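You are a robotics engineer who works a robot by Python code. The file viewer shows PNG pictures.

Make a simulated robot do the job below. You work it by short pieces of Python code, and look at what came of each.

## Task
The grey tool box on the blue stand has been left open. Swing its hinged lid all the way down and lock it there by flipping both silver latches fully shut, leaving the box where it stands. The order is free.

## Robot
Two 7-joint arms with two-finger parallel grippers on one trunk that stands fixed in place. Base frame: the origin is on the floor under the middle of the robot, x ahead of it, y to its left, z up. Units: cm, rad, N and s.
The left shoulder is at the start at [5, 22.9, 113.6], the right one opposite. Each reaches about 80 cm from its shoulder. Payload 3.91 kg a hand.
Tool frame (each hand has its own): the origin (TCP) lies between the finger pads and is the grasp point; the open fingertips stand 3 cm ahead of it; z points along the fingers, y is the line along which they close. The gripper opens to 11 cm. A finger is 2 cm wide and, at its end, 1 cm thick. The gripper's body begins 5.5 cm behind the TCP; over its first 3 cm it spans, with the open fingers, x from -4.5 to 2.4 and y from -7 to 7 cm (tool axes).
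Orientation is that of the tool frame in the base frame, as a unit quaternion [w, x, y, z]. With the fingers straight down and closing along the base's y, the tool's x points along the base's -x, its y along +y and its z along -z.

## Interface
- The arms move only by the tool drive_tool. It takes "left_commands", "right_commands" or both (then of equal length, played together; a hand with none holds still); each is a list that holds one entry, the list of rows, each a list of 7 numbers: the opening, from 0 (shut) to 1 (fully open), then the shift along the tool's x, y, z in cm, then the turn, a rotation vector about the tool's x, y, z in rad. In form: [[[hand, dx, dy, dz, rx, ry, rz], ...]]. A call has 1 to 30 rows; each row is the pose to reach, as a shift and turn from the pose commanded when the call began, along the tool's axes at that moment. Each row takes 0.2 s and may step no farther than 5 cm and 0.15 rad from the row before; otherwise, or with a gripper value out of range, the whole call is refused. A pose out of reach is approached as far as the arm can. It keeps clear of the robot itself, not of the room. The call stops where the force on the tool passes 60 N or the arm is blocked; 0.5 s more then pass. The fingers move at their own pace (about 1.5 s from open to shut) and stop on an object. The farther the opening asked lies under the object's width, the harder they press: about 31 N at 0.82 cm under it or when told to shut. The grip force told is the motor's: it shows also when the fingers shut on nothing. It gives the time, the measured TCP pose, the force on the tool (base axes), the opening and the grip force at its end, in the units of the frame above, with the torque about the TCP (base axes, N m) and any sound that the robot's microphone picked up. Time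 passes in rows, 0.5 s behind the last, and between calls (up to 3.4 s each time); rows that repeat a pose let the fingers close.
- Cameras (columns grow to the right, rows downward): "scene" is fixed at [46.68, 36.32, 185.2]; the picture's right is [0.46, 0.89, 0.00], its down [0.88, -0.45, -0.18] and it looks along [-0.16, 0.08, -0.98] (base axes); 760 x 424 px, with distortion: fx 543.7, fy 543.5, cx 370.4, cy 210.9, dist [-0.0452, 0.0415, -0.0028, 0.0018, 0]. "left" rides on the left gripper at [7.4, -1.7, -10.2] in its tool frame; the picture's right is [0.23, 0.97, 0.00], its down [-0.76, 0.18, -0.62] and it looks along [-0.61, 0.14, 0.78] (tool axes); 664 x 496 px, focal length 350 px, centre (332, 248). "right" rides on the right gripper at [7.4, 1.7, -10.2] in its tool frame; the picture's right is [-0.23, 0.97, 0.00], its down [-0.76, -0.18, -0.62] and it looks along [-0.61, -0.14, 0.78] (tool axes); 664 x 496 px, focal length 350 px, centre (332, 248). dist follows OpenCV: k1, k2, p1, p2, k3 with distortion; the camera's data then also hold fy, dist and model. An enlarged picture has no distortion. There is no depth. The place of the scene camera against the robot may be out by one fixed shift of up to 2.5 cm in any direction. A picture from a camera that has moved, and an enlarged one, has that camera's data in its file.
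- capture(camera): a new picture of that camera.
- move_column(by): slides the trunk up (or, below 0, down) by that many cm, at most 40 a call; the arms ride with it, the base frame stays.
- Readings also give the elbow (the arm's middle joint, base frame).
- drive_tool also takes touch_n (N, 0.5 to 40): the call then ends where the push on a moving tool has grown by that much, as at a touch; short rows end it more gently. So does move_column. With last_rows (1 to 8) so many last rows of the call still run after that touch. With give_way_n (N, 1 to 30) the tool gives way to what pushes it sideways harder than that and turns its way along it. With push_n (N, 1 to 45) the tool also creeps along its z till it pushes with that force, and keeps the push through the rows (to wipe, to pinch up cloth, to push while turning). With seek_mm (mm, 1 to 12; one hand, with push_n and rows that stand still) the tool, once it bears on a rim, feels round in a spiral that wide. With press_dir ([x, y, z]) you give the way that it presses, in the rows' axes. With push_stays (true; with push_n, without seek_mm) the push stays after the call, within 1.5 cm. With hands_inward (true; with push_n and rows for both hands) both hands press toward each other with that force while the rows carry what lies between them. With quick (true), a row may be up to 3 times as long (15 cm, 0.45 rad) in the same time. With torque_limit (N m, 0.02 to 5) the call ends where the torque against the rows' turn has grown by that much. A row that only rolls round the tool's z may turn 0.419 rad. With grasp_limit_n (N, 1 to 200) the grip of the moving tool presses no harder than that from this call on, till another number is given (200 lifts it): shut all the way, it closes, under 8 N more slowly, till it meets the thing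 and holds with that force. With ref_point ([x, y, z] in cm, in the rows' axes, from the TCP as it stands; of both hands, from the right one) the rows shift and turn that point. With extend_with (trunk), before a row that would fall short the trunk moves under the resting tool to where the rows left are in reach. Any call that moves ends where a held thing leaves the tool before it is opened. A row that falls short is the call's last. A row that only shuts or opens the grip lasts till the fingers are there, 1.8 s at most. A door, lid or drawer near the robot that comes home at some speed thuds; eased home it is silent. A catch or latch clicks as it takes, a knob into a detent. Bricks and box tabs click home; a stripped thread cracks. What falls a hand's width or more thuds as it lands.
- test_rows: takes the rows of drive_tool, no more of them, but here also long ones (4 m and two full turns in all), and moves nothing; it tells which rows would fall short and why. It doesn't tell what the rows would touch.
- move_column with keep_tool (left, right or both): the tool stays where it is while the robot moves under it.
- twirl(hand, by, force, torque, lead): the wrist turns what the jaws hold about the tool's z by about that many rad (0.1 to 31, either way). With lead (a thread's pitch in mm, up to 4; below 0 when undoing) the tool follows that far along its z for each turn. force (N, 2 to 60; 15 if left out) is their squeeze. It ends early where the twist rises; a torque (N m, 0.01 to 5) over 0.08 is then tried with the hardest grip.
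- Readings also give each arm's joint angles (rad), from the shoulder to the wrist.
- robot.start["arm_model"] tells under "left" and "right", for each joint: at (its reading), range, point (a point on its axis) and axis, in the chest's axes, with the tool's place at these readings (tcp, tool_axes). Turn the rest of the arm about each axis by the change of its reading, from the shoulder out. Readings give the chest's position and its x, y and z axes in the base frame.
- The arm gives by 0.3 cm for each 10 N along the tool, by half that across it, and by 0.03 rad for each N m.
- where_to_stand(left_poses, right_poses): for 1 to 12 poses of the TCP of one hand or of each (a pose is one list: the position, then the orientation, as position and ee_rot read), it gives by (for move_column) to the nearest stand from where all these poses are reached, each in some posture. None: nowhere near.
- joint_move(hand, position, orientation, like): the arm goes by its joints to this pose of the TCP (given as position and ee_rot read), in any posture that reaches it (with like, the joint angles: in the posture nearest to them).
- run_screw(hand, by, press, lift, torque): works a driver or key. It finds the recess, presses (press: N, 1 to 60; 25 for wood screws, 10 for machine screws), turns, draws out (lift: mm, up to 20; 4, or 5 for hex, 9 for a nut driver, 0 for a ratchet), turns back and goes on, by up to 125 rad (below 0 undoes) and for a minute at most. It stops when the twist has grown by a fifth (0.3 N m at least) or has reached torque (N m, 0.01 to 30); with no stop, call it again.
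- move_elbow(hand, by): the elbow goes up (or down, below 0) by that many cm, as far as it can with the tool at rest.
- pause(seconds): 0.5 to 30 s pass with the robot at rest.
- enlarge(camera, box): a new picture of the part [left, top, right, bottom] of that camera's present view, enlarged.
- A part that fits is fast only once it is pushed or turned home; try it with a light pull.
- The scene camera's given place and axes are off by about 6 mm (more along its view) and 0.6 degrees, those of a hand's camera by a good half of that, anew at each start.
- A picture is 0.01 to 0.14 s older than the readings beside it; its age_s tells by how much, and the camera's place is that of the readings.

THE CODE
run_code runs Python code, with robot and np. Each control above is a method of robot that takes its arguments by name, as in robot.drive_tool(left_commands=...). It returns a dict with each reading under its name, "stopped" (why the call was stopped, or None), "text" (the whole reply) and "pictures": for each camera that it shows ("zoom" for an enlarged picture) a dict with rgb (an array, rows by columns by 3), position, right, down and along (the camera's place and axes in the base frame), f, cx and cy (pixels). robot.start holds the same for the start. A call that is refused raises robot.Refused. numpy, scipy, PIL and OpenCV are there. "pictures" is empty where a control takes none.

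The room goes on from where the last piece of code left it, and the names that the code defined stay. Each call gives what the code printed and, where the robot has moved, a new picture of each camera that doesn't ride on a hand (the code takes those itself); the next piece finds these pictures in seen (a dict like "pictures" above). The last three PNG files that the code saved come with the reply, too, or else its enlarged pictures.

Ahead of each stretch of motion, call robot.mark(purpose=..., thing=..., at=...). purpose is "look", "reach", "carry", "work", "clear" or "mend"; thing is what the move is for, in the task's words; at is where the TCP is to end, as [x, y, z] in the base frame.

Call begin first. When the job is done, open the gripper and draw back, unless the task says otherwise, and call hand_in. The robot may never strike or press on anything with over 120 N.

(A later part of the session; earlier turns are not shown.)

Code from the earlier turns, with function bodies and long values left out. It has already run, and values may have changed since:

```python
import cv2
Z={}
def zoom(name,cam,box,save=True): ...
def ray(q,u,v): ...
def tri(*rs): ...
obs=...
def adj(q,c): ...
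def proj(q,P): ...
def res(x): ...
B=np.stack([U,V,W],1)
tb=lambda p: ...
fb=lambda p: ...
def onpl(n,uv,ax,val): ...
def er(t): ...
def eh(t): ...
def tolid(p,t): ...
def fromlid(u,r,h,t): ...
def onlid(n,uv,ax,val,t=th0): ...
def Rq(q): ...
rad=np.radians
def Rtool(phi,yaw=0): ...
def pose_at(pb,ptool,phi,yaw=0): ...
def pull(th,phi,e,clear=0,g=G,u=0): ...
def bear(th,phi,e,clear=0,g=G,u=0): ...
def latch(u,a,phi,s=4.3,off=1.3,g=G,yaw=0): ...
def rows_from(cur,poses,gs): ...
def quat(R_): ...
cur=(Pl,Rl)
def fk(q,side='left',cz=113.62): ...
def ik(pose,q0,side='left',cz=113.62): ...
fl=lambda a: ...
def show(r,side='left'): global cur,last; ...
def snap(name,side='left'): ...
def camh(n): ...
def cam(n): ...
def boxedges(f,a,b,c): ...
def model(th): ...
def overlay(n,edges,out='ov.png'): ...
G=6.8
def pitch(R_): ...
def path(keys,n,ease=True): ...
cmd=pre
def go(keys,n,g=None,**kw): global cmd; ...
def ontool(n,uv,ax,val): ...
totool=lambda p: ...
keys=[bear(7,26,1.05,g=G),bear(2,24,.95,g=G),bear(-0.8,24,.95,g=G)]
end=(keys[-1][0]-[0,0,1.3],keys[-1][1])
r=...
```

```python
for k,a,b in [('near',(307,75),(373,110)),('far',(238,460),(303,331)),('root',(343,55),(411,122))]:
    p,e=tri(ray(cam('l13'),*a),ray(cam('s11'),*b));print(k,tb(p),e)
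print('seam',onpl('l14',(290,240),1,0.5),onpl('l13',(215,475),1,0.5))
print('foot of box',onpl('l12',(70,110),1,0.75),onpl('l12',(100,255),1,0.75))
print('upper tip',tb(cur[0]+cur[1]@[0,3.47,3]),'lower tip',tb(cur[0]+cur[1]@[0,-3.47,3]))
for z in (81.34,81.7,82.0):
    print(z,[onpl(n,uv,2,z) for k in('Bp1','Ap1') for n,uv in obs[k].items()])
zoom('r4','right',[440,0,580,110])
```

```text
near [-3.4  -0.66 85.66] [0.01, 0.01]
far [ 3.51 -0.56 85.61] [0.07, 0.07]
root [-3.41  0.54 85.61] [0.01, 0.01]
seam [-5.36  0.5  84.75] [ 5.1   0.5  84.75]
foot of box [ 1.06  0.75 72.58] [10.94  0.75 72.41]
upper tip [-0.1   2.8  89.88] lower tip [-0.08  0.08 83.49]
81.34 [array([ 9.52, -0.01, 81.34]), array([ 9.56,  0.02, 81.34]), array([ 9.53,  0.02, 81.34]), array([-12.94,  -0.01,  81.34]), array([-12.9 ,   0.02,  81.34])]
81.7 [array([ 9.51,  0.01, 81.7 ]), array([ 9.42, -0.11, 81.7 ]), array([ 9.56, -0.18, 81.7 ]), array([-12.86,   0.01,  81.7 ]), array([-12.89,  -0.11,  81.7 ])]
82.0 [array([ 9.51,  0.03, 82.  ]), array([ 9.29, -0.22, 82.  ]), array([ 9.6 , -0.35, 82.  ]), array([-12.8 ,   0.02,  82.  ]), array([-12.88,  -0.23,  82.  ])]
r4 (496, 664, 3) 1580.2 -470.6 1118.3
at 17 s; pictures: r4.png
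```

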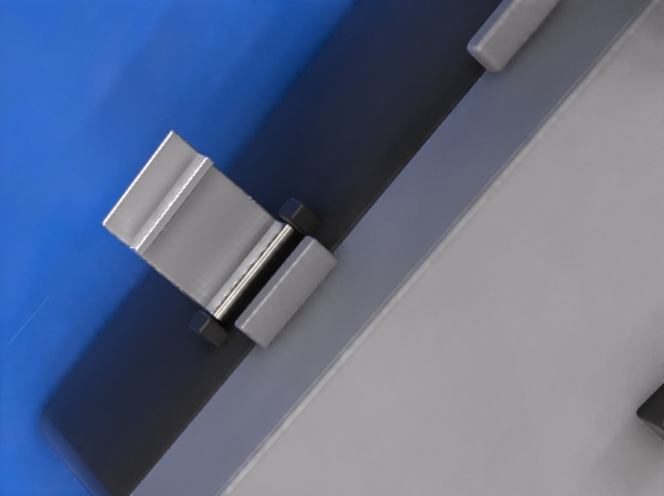

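```python
PIN=np.array([0.0,82.2]);TIP=[0,0.95,3.0]
def tip(u,v,z,phi,yaw=0):return pose_at([u,v,z],TIP,phi,yaw)
def latch(u,a,phi,s=4.3,off=1.35,yaw=0):
    a=rad(a);p=PIN+s*np.array([-np.sin(a),np.cos(a)])+off*np.array([-np.cos(a),-np.sin(a)])
    return tip(u,*p,phi,yaw)
sh=lambda p,d:(p[0]+B@np.array(d,float),p[1])
keys=[sh(cmd,[0,-.3,.8]),sh(cmd,[0.5,-5,1.0]),tip(5.5,-6.4,83.5,26),tip(11.2,-6.4,79.4,28)]
rest=[latch(11.2,a,28) for a in(100,60,30,0)]+[tip(9,-4.5,86,28),tip(-5,-5,80,28),tip(-11.2,-5,79.4,28)]+[latch(-11.2,a,28) for a in(100,60,30,0)]+[tip(-11.2,-4,89,30)]
print(robot.test_rows(left_commands=rows_from(cmd,keys+rest,0))['text'])
robot.mark(purpose='reach',thing='right silver latch',at=fl(keys[-1][0]))
r=go(keys,[2,4,4,5],g=[G]*6+[5,3,1.5,0,0,0,0,0,0])
snap('l15');zoom('s14','scene',[260,270,400,370])
```

```text
every row is in reach
every row is in reach
t 20.1 stop None tcp [11.23 -9.51 79.83] pitch 27.7 F [ 0.21 -0.78 -0.6 ] gap 0.01 q [0.574, 0.564, -1.641, 1.672, -0.276, -1.826, 0.667] elbow [19.75, 37.8, 102.81] chest [-0.07, -0.02, 125.51]
left joints allow a turn about the tool's z of [4.363, -2.967]
aim [11.2  -9.49 79.97] 28.0
s14 (422, 760, 3) 2261.4 549.8 -246.5
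at 20 s; pictures: scene, l15.png, s14.png
```

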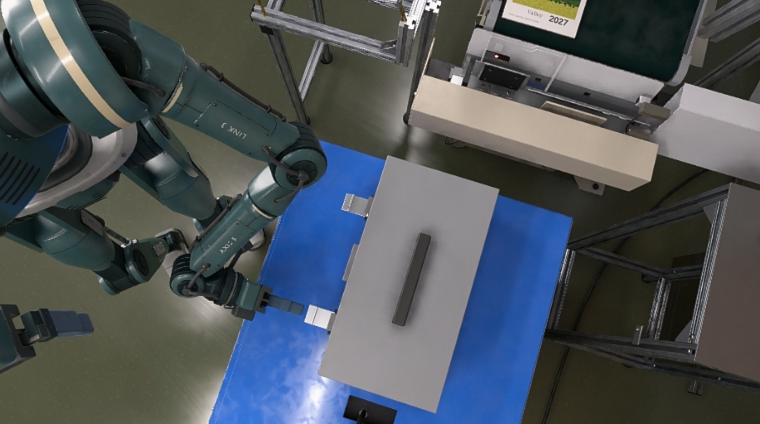

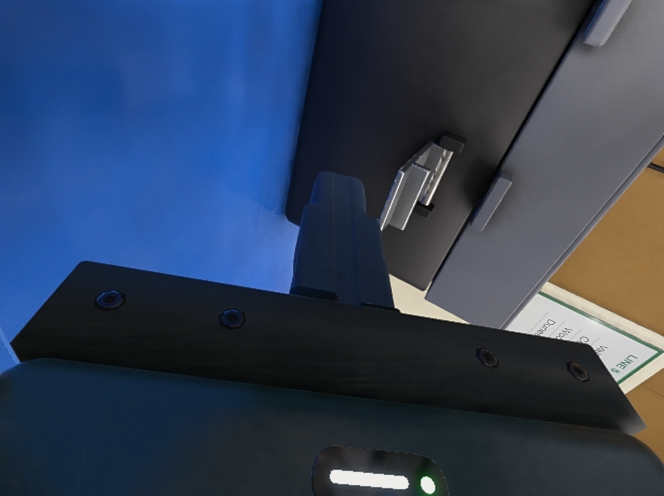

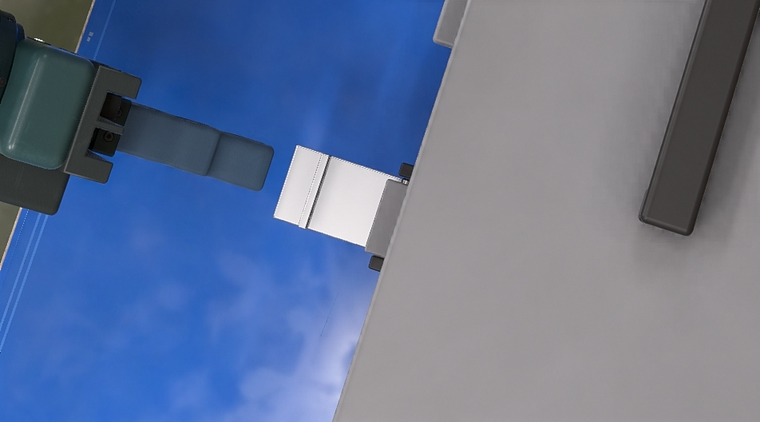

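```python
zoom('l16','left',[360,120,530,250])
```

```text
l16 (496, 664, 3) 1337.1 -99.1 488.4
at 20 s; pictures: l16.png
```

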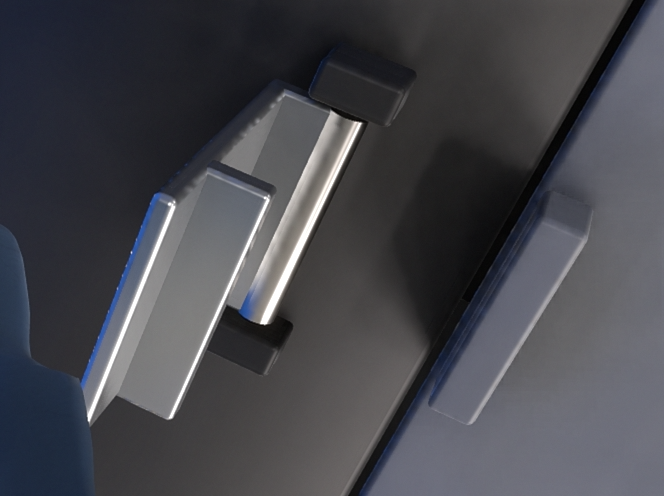

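```python
for k,a,b in [('tip near',(176,197),(297,146)),('tip far',(90,425),(274,217)),('hook near',(273,190),(327,155)),('hook far',(173,419),(303,228)),('keeper near',(588,240),(389,178)),('keeper far',(471,426),(364,250))]:
    p,e=tri(ray(cam('l16'),*a),ray(cam('s14'),*b));print(k,tb(p),e)
for k,uv in [('tip out',(157,193)),('tip in',(176,197)),('heel out',(274,80)),('hook root',(210,166)),('hook end',(275,187)),('pin',(349,117)),('keeper top front',(588,240)),('keeper low front',(540,220)),('keeper top root',(594,203))]:print(k,onpl('l16',uv,0,9.55))
print('pin far',onpl('l16',(259,314),0,12.9))
print('seam',onpl('l16',(568,100),1,.55),onpl('l16',(581,100),1,.55))
print('my tip',tb(cur[0]+cur[1]@TIP))
```

```text
tip near [ 9.64 -5.24 80.84] [0.05, 0.05]
tip far [12.86 -5.2  80.89] [0.02, 0.02]
hook near [ 9.63 -3.78 81.64] [0.09, 0.09]
hook far [12.97 -3.8  81.66] [0.12, 0.12]
keeper near [ 9.72 -0.62 85.3 ] [0.14, 0.14]
keeper far [12.83 -0.68 85.27] [0.08, 0.08]
tip out [ 9.55 -5.68 80.7 ]
tip in [ 9.55 -5.57 80.89]
heel out [ 9.55 -0.42 80.71]
hook root [ 9.55 -4.34 80.92]
hook end [ 9.55 -4.14 81.68]
pin [ 9.55 -0.69 81.86]
keeper top front [ 9.55 -1.63 85.19]
keeper low front [ 9.55 -1.62 84.58]
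keeper top root [ 9.55 -0.14 85.18]
pin far [12.9  -0.23 81.86]
seam [ 8.65  0.55 84.29] [ 8.59  0.55 84.43]
my tip [11.23 -6.42 79.28]
at 20 s; pictures: none, as the robot has not moved
```

```python
PIN=np.array([-0.05,81.9])
lat=lambda u,a,off=1.15:latch(u,a,28,s=4.3,off=off)
keys=[lat(11.2,90,1.6),lat(11.2,70),lat(11.2,50),lat(11.2,30)]
robot.mark(purpose='work',thing='right silver latch',at=fl(lat(11.2,0)[0]))
r=go(keys,[3,2,2,3],g=0)
zoom('l17','left',[230,60,500,290]);zoom('s15','scene',[260,270,400,370])
```

```text
every row is in reach
t 22.4 stop None tcp [11.18 -6.45 85.49] pitch 28.0 F [-0.07 -0.92  0.5 ] gap 0.01 q [0.665, 0.684, -1.6, 1.854, -0.213, -1.859, 0.571] elbow [20.59, 40.88, 105.96] chest [0.02, -0.1, 125.72]
left joints allow a turn about the tool's z of [4.189, -3.142]
aim [11.2  -6.29 85.62] 28.0
l17 (496, 664, 3) 755.8 260.8 405.4
s15 (422, 760, 3) 2261.4 549.8 -246.5
at 23 s; pictures: scene, l17.png, s15.png
```

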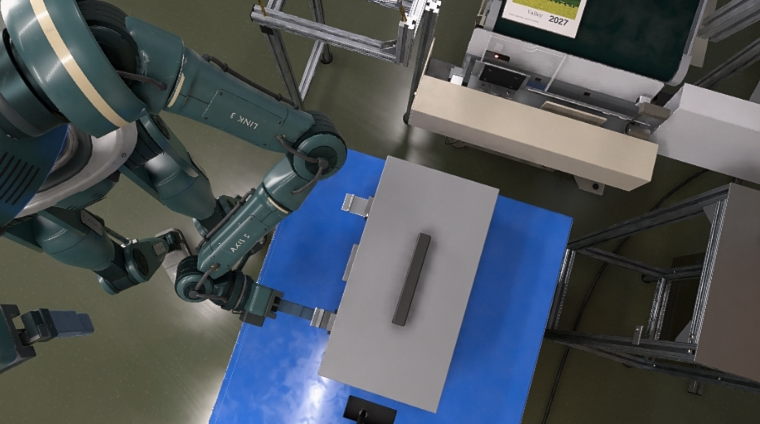

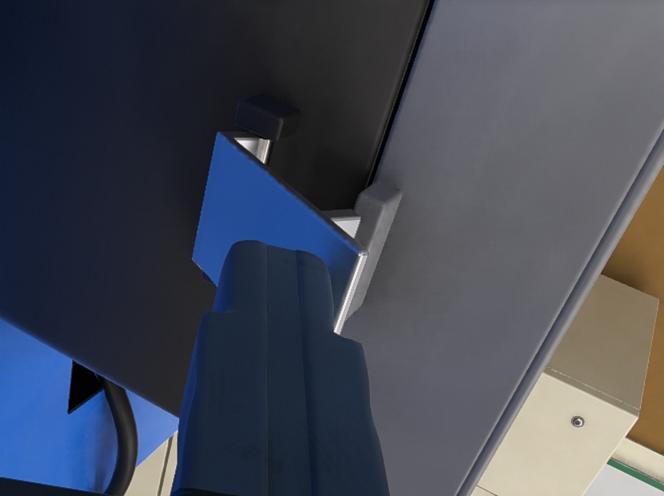

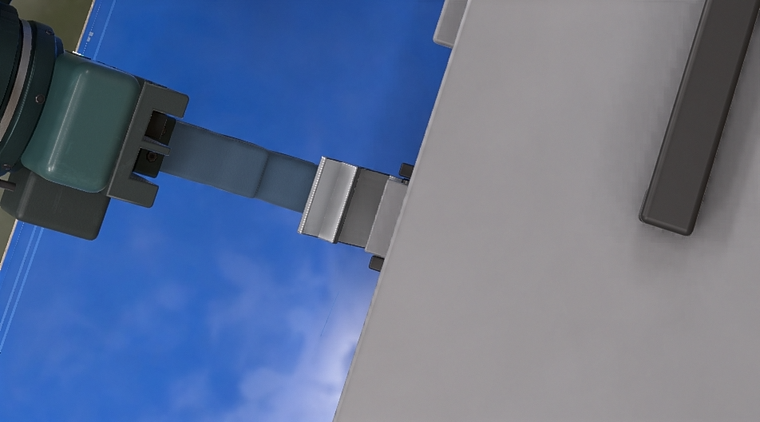

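```python
keys=[lat(11.2,15),lat(11.2,0,.9)]
r=go(keys,[4,8],g=0,touch_n=10)
zoom('l18','left',[230,60,500,290]);zoom('s16','scene',[260,270,400,370])
```

```text
every row is in reach
t 25.1 stop None tcp [11.28 -4.37 86.69] pitch 28.2 F [ 1.   -2.83 -1.9 ] gap 0.01 q [0.691, 0.728, -1.574, 1.864, -0.187, -1.813, 0.541] elbow [20.53, 41.76, 106.8] chest [0.03, -0.11, 125.72]
left joints allow a turn about the tool's z of [4.189, -3.316]
heard click
aim [11.2  -4.04 86.77] 28.0
l18 (496, 664, 3) 755.8 260.8 405.4
s16 (422, 760, 3) 2261.4 549.8 -246.5
at 25 s; pictures: scene, l18.png, s16.png
```

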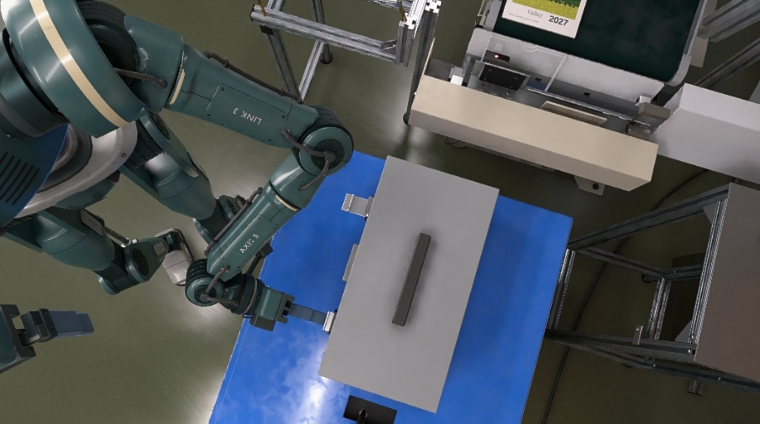

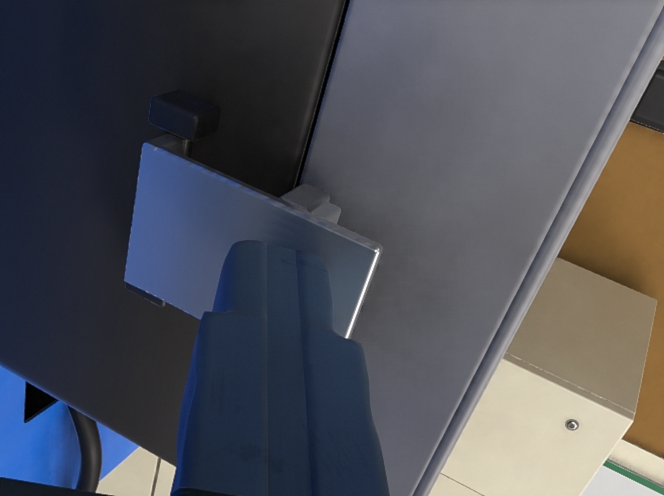

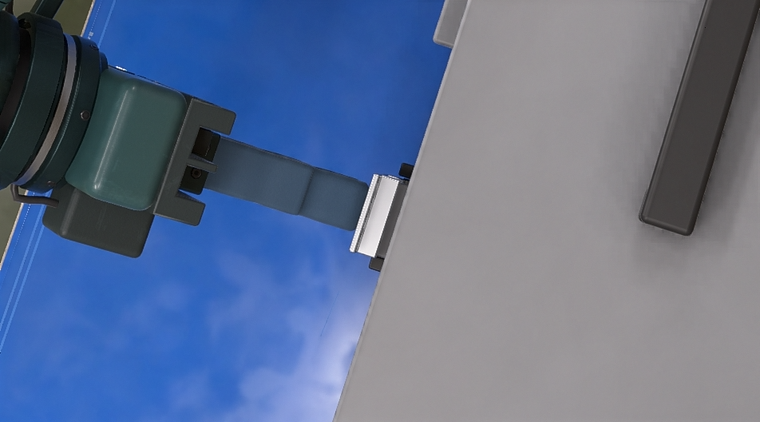

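```python
for n,a,b,s_,c in [('l17',(218,131),(363,254),'s15',(322,157)),('l18',(143,143),(378,252),'s16',(374,174))]:
    p=onpl(n,a,0,9.62);q=onpl(n,b,0,9.62);print(p,q,np.degrees(np.arctan2(p[1]-q[1],q[2]-p[2])))
    t,e=tri(ray(cam(n),*b),ray(cam(s_),*c));print('tip',tb(t),e)
print('my tip',tb(cur[0]+cur[1]@TIP))
zoom('l19','left',[265,100,405,200]);zoom('s17','scene',[305,300,355,345])
```

```text
[ 9.62 -0.87 81.08] [ 9.62 -3.6  85.83] 29.88199361011388
tip [ 9.62 -3.55 85.81] [0.02, 0.02]
[ 9.62 -1.31 81.61] [ 9.62 -1.44 87.02] 1.3124061020235898
tip [ 9.65 -1.16 86.96] [0.08, 0.08]
my tip [11.28 -1.28 86.11]
l19 (496, 664, 3) 1662.2 317.8 712.8
s17 (422, 760, 3) 5026.3 755.7 -826.2
at 25 s; pictures: l19.png, s17.png
```

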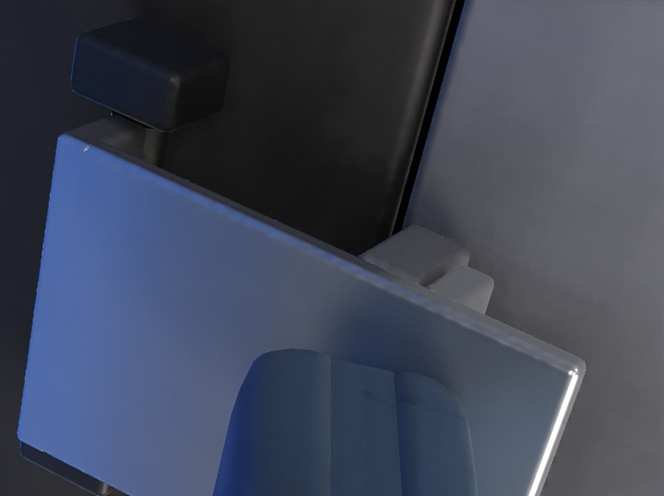

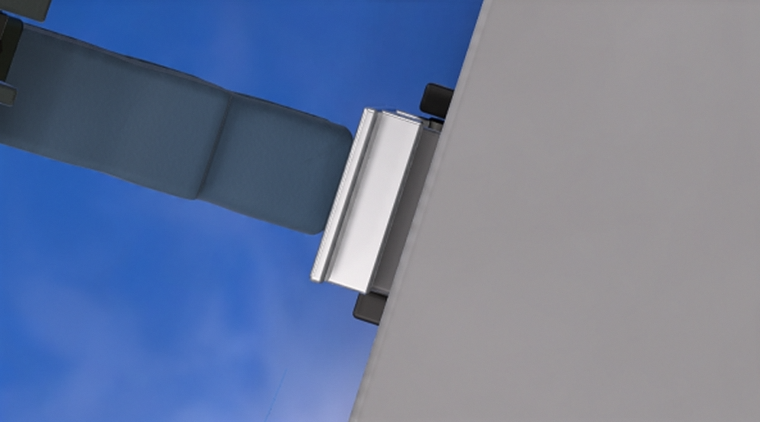

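```python
r=go([sh(cmd,[0,.25,-.05])],[3],g=0,touch_n=5)
print('my tip',tb(cur[0]+cur[1]@TIP))
zoom('l20','left',[265,100,405,200]);zoom('s18','scene',[305,300,355,345])
```

```text
every row is in reach
t 26.4 stop stopped in row 3 (left hand): the force on the tool changed by as much as was asked; the commanded pose now lies on the row's line, as far along as the tool got tcp [11.29 -4.19 86.72] pitch 28.1 F [ 0.15 -1.27  0.5 ] gap 0.01 q [0.693, 0.73, -1.569, 1.861, -0.187, -1.808, 0.538] elbow [20.61, 42.19, 106.94] chest [0.02, -0.11, 125.72]
left joints allow a turn about the tool's z of [4.189, -3.316]
stopped in row 3 (left hand) the force on the tool changed by as much as was asked; the commanded pose now lies on the row's line, as far along as the tool got
aim [11.2  -3.79 86.72] 28.0
my tip [11.3  -1.1  86.14]
l20 (496, 664, 3) 1662.2 317.8 712.8
s18 (422, 760, 3) 5026.3 755.7 -826.2
at 26 s; pictures: scene, l20.png, s18.png
```

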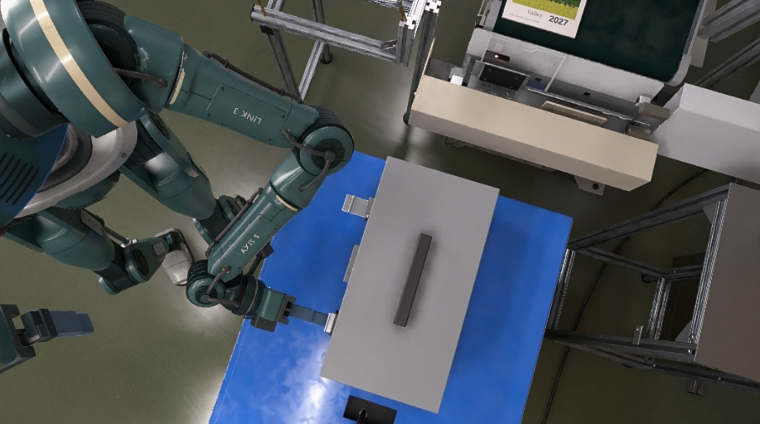

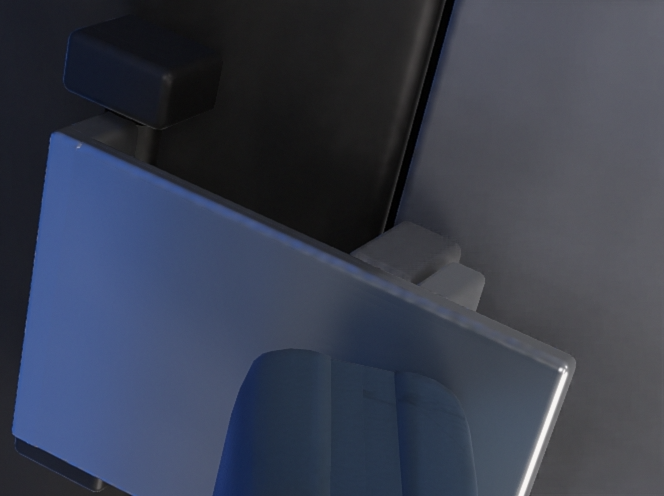

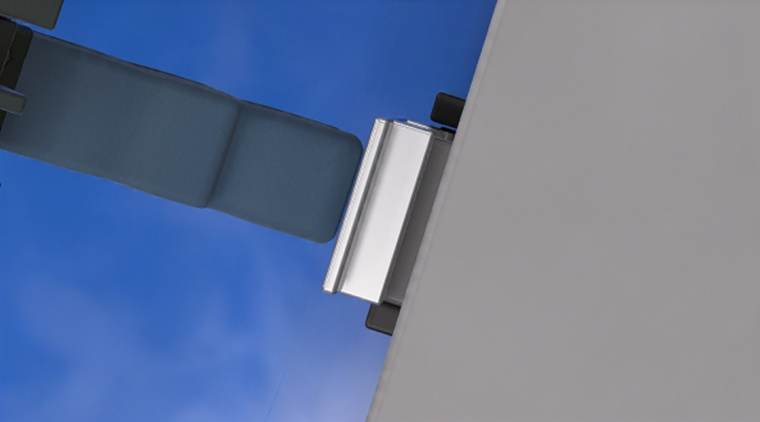

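```python
zoom('s19','scene',[320,160,440,240])
g1=cv2.cvtColor(Z['s12']['rgb'],cv2.COLOR_RGB2GRAY);g2=cv2.cvtColor(Z['s19']['rgb'],cv2.COLOR_RGB2GRAY)
m=cv2.matchTemplate(g2,g1[165:325,170:360],cv2.TM_CCOEFF_NORMED);_,sc,_,loc=cv2.minMaxLoc(m);d=np.array(loc)-[170,165];print(sc,d)
for uv in [(206,177),(178,259)]:print(onpl('s12',uv,2,80.87),onpl('s19',np.array(uv)+d,2,80.87))
for uv in [(213,62),(191,133)]:print(onpl('s13',uv,2,80.87))
```

```text
s19 (422, 760, 3) 2860.2 329.5 267.8
0.9499066472053528 [2 4]
[-12.71  -5.22  80.87] [-12.59  -5.1   80.87]
[-9.49 -5.24 80.87] [-9.37 -5.13 80.87]
[ 9.58 -5.26 80.87]
[12.83 -5.18 80.87]
at 26 s; pictures: s19.png
```

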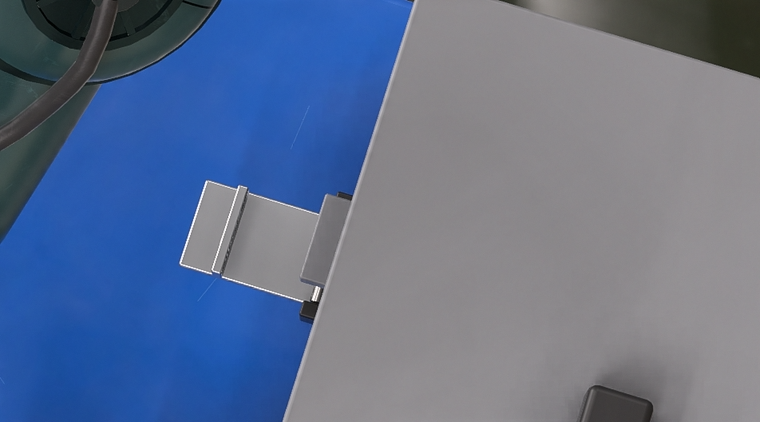

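```python
PIN=np.array([0.07,81.9]);uA=-11.0
keys=[tip(10,-3.6,85.7,28),tip(0,-6.2,81.5,28),tip(-10,-6.1,79.3,28),lat(uA,90,1.8)]
robot.mark(purpose='reach',thing='left silver latch',at=fl(keys[-1][0]))
r=go(keys,[3,4,5,3],g=0)
snap('l21')
if r and not r['stopped'] and np.linalg.norm(r['left_force'])<4 and np.linalg.norm(cur[0]-cmd[0])<.6:
    keys=[lat(uA,70),lat(uA,50),lat(uA,30)]
    robot.mark(purpose='work',thing='left silver latch',at=fl(lat(uA,0)[0]))
    r=go(keys,[3,2,3],g=0)
zoom('l22','left',[230,60,500,290]);zoom('s20','scene',[300,160,440,340])
```

```text
every row is in reach
t 29.7 stop None tcp [-11.12  -7.34  80.82] pitch 27.9 F [-0.42 -2.26  0.3 ] gap 0.01 q [0.382, 1.122, -1.798, 1.967, -0.49, -1.689, 0.979] elbow [10.21, 50.0, 111.2] chest [0.0, 0.0, 125.72]
left joints allow a turn about the tool's z of [4.363, -2.269]
aim [-11.    -7.32  80.67] 28.0
every row is in reach
t 31.6 stop None tcp [-11.04  -6.19  85.74] pitch 27.8 F [ 0.14 -0.71  0.  ] gap 0.01 q [0.419, 1.257, -1.765, 2.142, -0.482, -1.695, 0.901] elbow [9.29, 51.96, 115.12] chest [0.0, 0.0, 125.72]
left joints allow a turn about the tool's z of [4.189, -2.269]
aim [-11.    -6.17  85.62] 28.0
l22 (496, 664, 3) 755.8 260.8 405.4
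s20 (422, 760, 3) 1267.6 381.1 118.6
at 32 s; pictures: scene, l21.png, l22.png, s20.png
```

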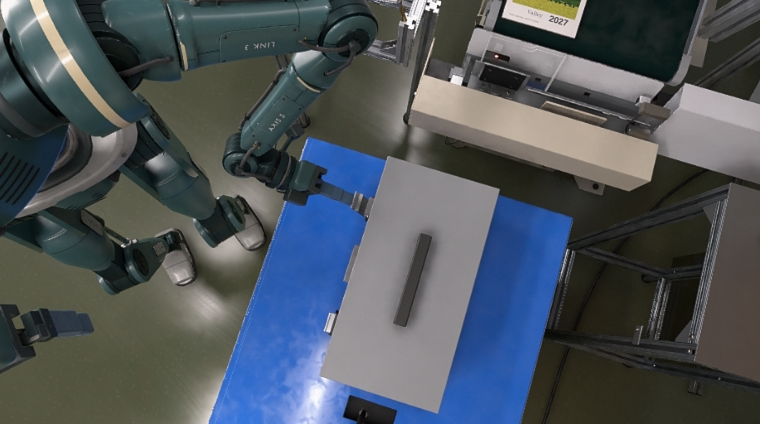

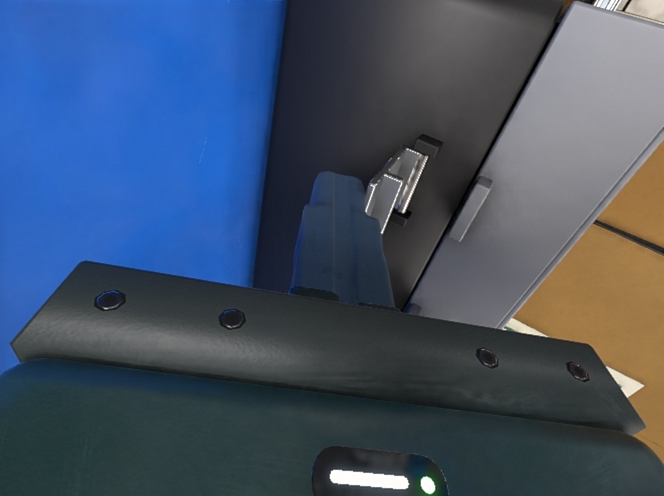

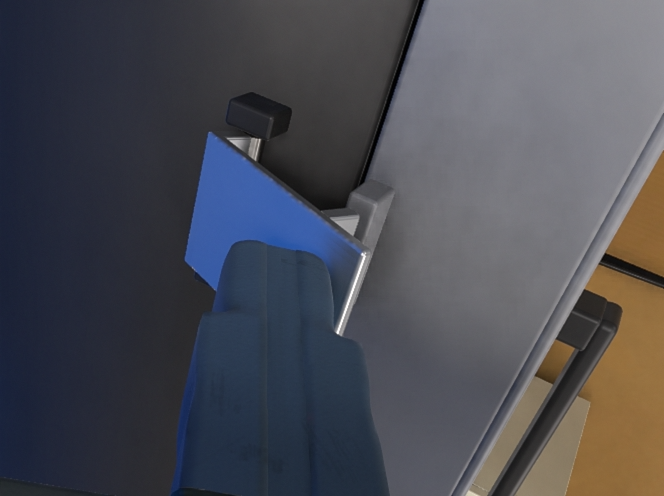

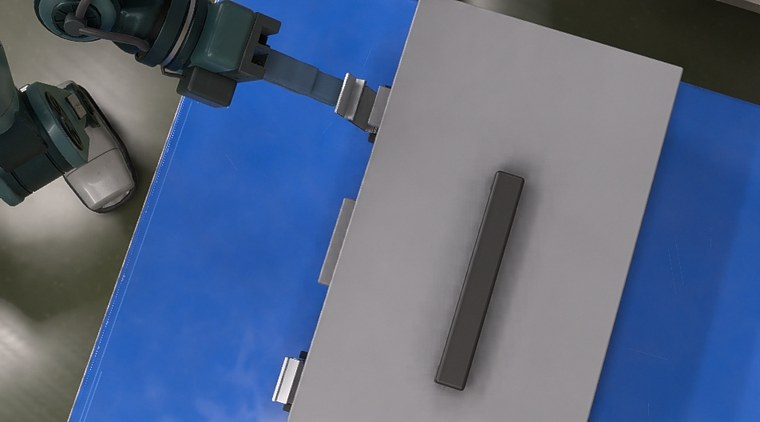

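```python
keys=[lat(uA,15),lat(uA,0,1.0)]
r=go(keys,[4,8],g=0,touch_n=10)
print('my tip',tb(cur[0]+cur[1]@TIP))
zoom('l23','left',[265,100,405,200]);zoom('s21','scene',[320,160,440,240])
```

```text
every row is in reach
t 34.2 stop None tcp [-11.06  -4.2   86.92] pitch 28.1 F [-2.89 -4.04 -0.4 ] gap 0.01 q [0.45, 1.316, -1.737, 2.155, -0.449, -1.63, 0.874] elbow [9.14, 52.51, 116.95] chest [-0.02, -0.01, 125.72]
left joints allow a turn about the tool's z of [4.014, -2.094]
heard click
aim [-11.    -4.02  86.77] 28.0
my tip [-11.08  -1.11  86.35]
l23 (496, 664, 3) 1662.2 317.8 712.8
s21 (422, 760, 3) 2860.2 329.5 267.8
at 34 s; pictures: scene, l23.png, s21.png
```

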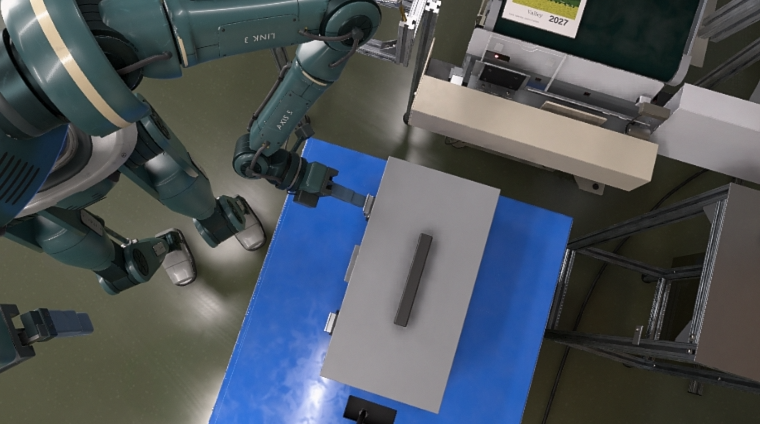

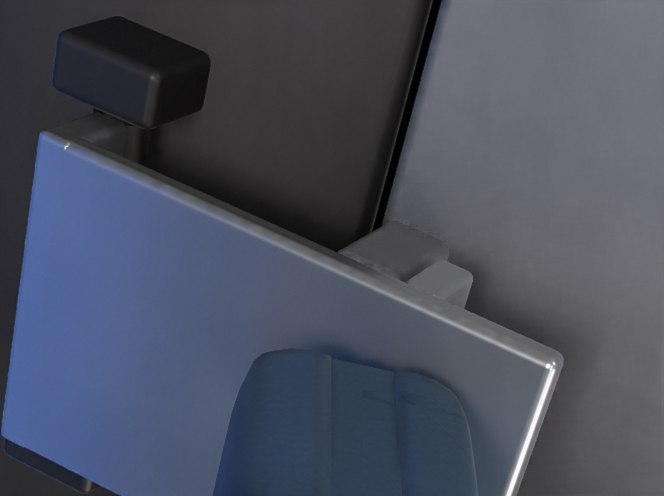

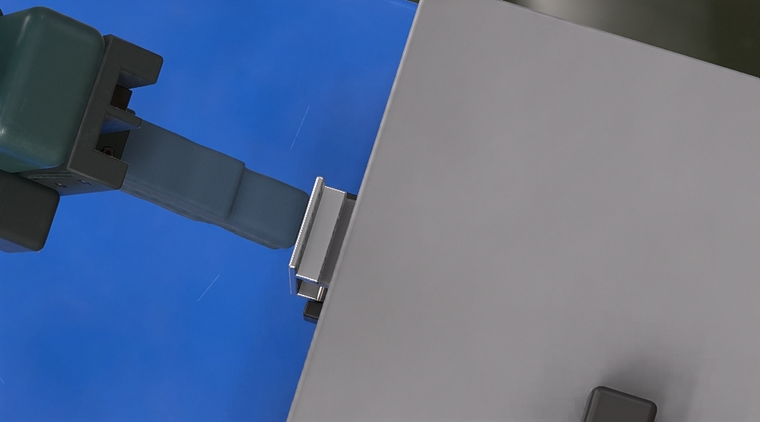

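```python
keys=[tip(uA,-4.5,87.2,30),tip(-9.5,-8,92,44),tip(-7,-10,99,60)]
robot.mark(purpose='clear',thing='tool box',at=fl(keys[-1][0]))
r=go(keys,[3,4,5],g=[0,0,0,1.5,3,5,7,9,11,11,11,11])
snap('l24');zoom('s22','scene',[295,180,405,345]);zoom('r5','right',[440,0,580,110])
```

```text
left hand would fall short: row 7, 8, 9, 10, 11, 12 (row 7: joint 4 at its end (1 is at the shoulder); short by 1.4 cm and 0.052 rad; the last pose is in reach with the trunk moved by -30.0 cm; with extend_with the robot looks for a place from which the rows are in reach)
s22 (422, 760, 3) 1381.3 432.2 78.5
r5 (496, 664, 3) 1580.2 -470.6 1118.3
at 34 s; pictures: scene, l24.png, s22.png, r5.png
```

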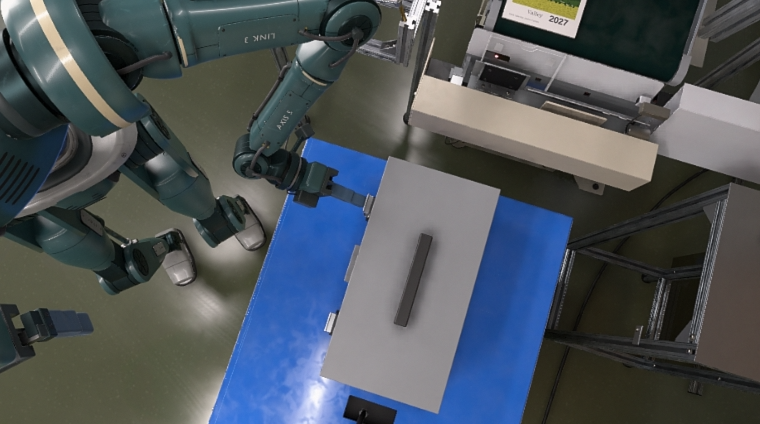

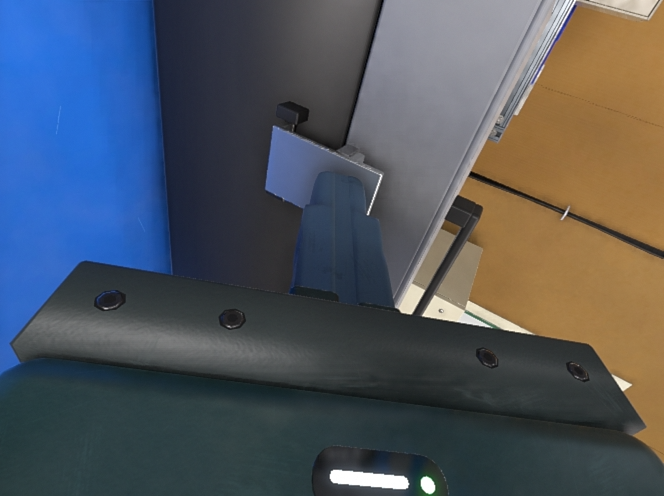

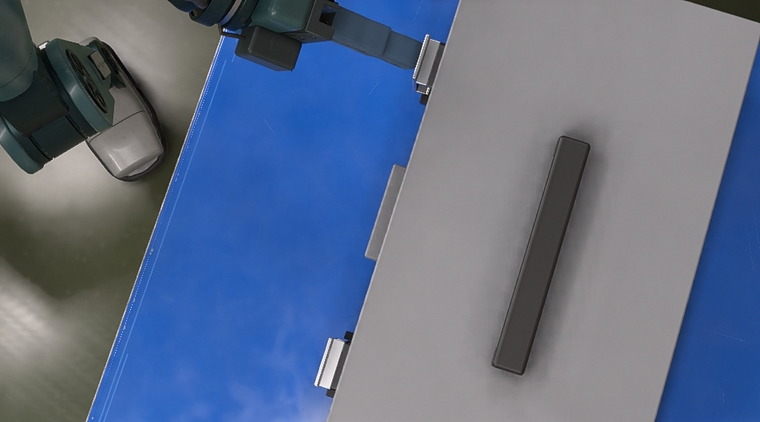

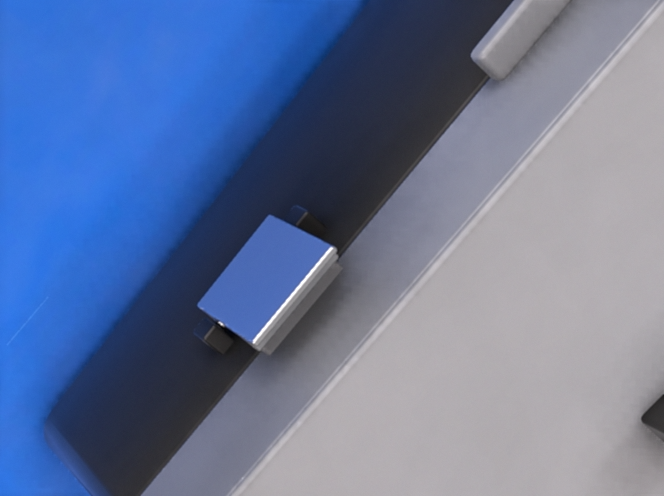

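```python
cands=[[tip(-10.5,-4,86.8,30),tip(-4,-6.5,92,48),tip(4,-7.5,101,72)],[tip(-10.5,-4,86.6,30),tip(-2,-6.5,91,48),tip(7,-7.5,100,70)],[tip(-10.5,-4,86.6,30),tip(-6,-10,86.5,42),tip(0,-15,87,55)]]
for keys in cands:
    t=robot.test_rows(left_commands=rows_from(cmd,path([cmd]+keys,[3,4,5]),11))['text'];print(t)
    if 'fall short' not in t:break
robot.mark(purpose='clear',thing='tool box',at=fl(keys[-1][0]))
r=go(keys,[3,4,5],g=[0,0,0,0,2,4,6,8,10,11,11,11])
snap('l25');zoom('s23','scene',[320,160,440,240]);zoom('s24','scene',[305,300,355,345])
```

```text
left hand would fall short: row 8, 9, 10, 11, 12 (row 8: joint 4 at its end (1 is at the shoulder); short by 3.0 cm and 0.087 rad; another posture of the arm reaches the last pose; with extend_with the robot looks for a place from which the rows are in reach)
every row is in reach
every row is in reach
t 37.1 stop None tcp [  7.04  -9.23 102.59] pitch 70.0 F [-0.07  0.64 -0.1 ] gap 10.99 q [1.002, 1.103, -1.168, 2.393, 0.995, -1.813, 0.379] elbow [18.71, 49.88, 117.79] chest [0.01, 0.0, 125.73]
left joints allow a turn about the tool's z of [3.491, -2.793]
aim [  7.    -9.42 102.49] 70.0
s23 (422, 760, 3) 2860.2 329.5 267.8
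s24 (422, 760, 3) 5026.3 755.7 -826.2
at 37 s; pictures: scene, l25.png, s23.png, s24.png
```

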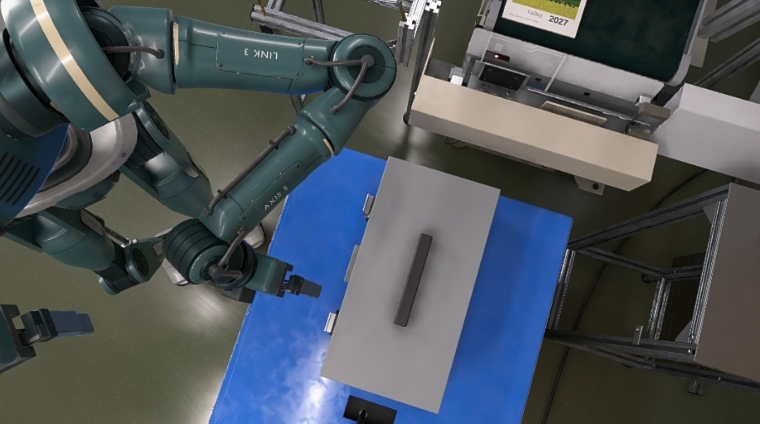

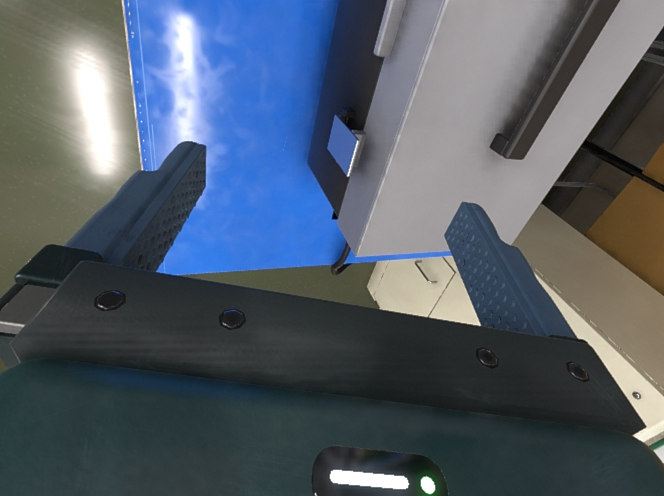

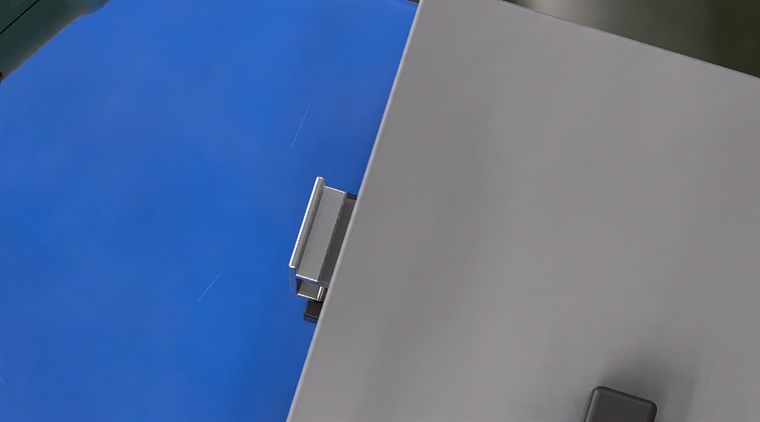

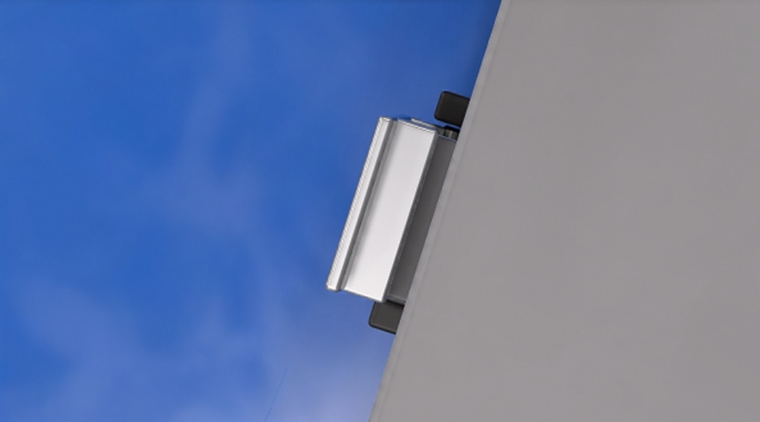

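Request:
hand_in()

```text
Handed in.
```

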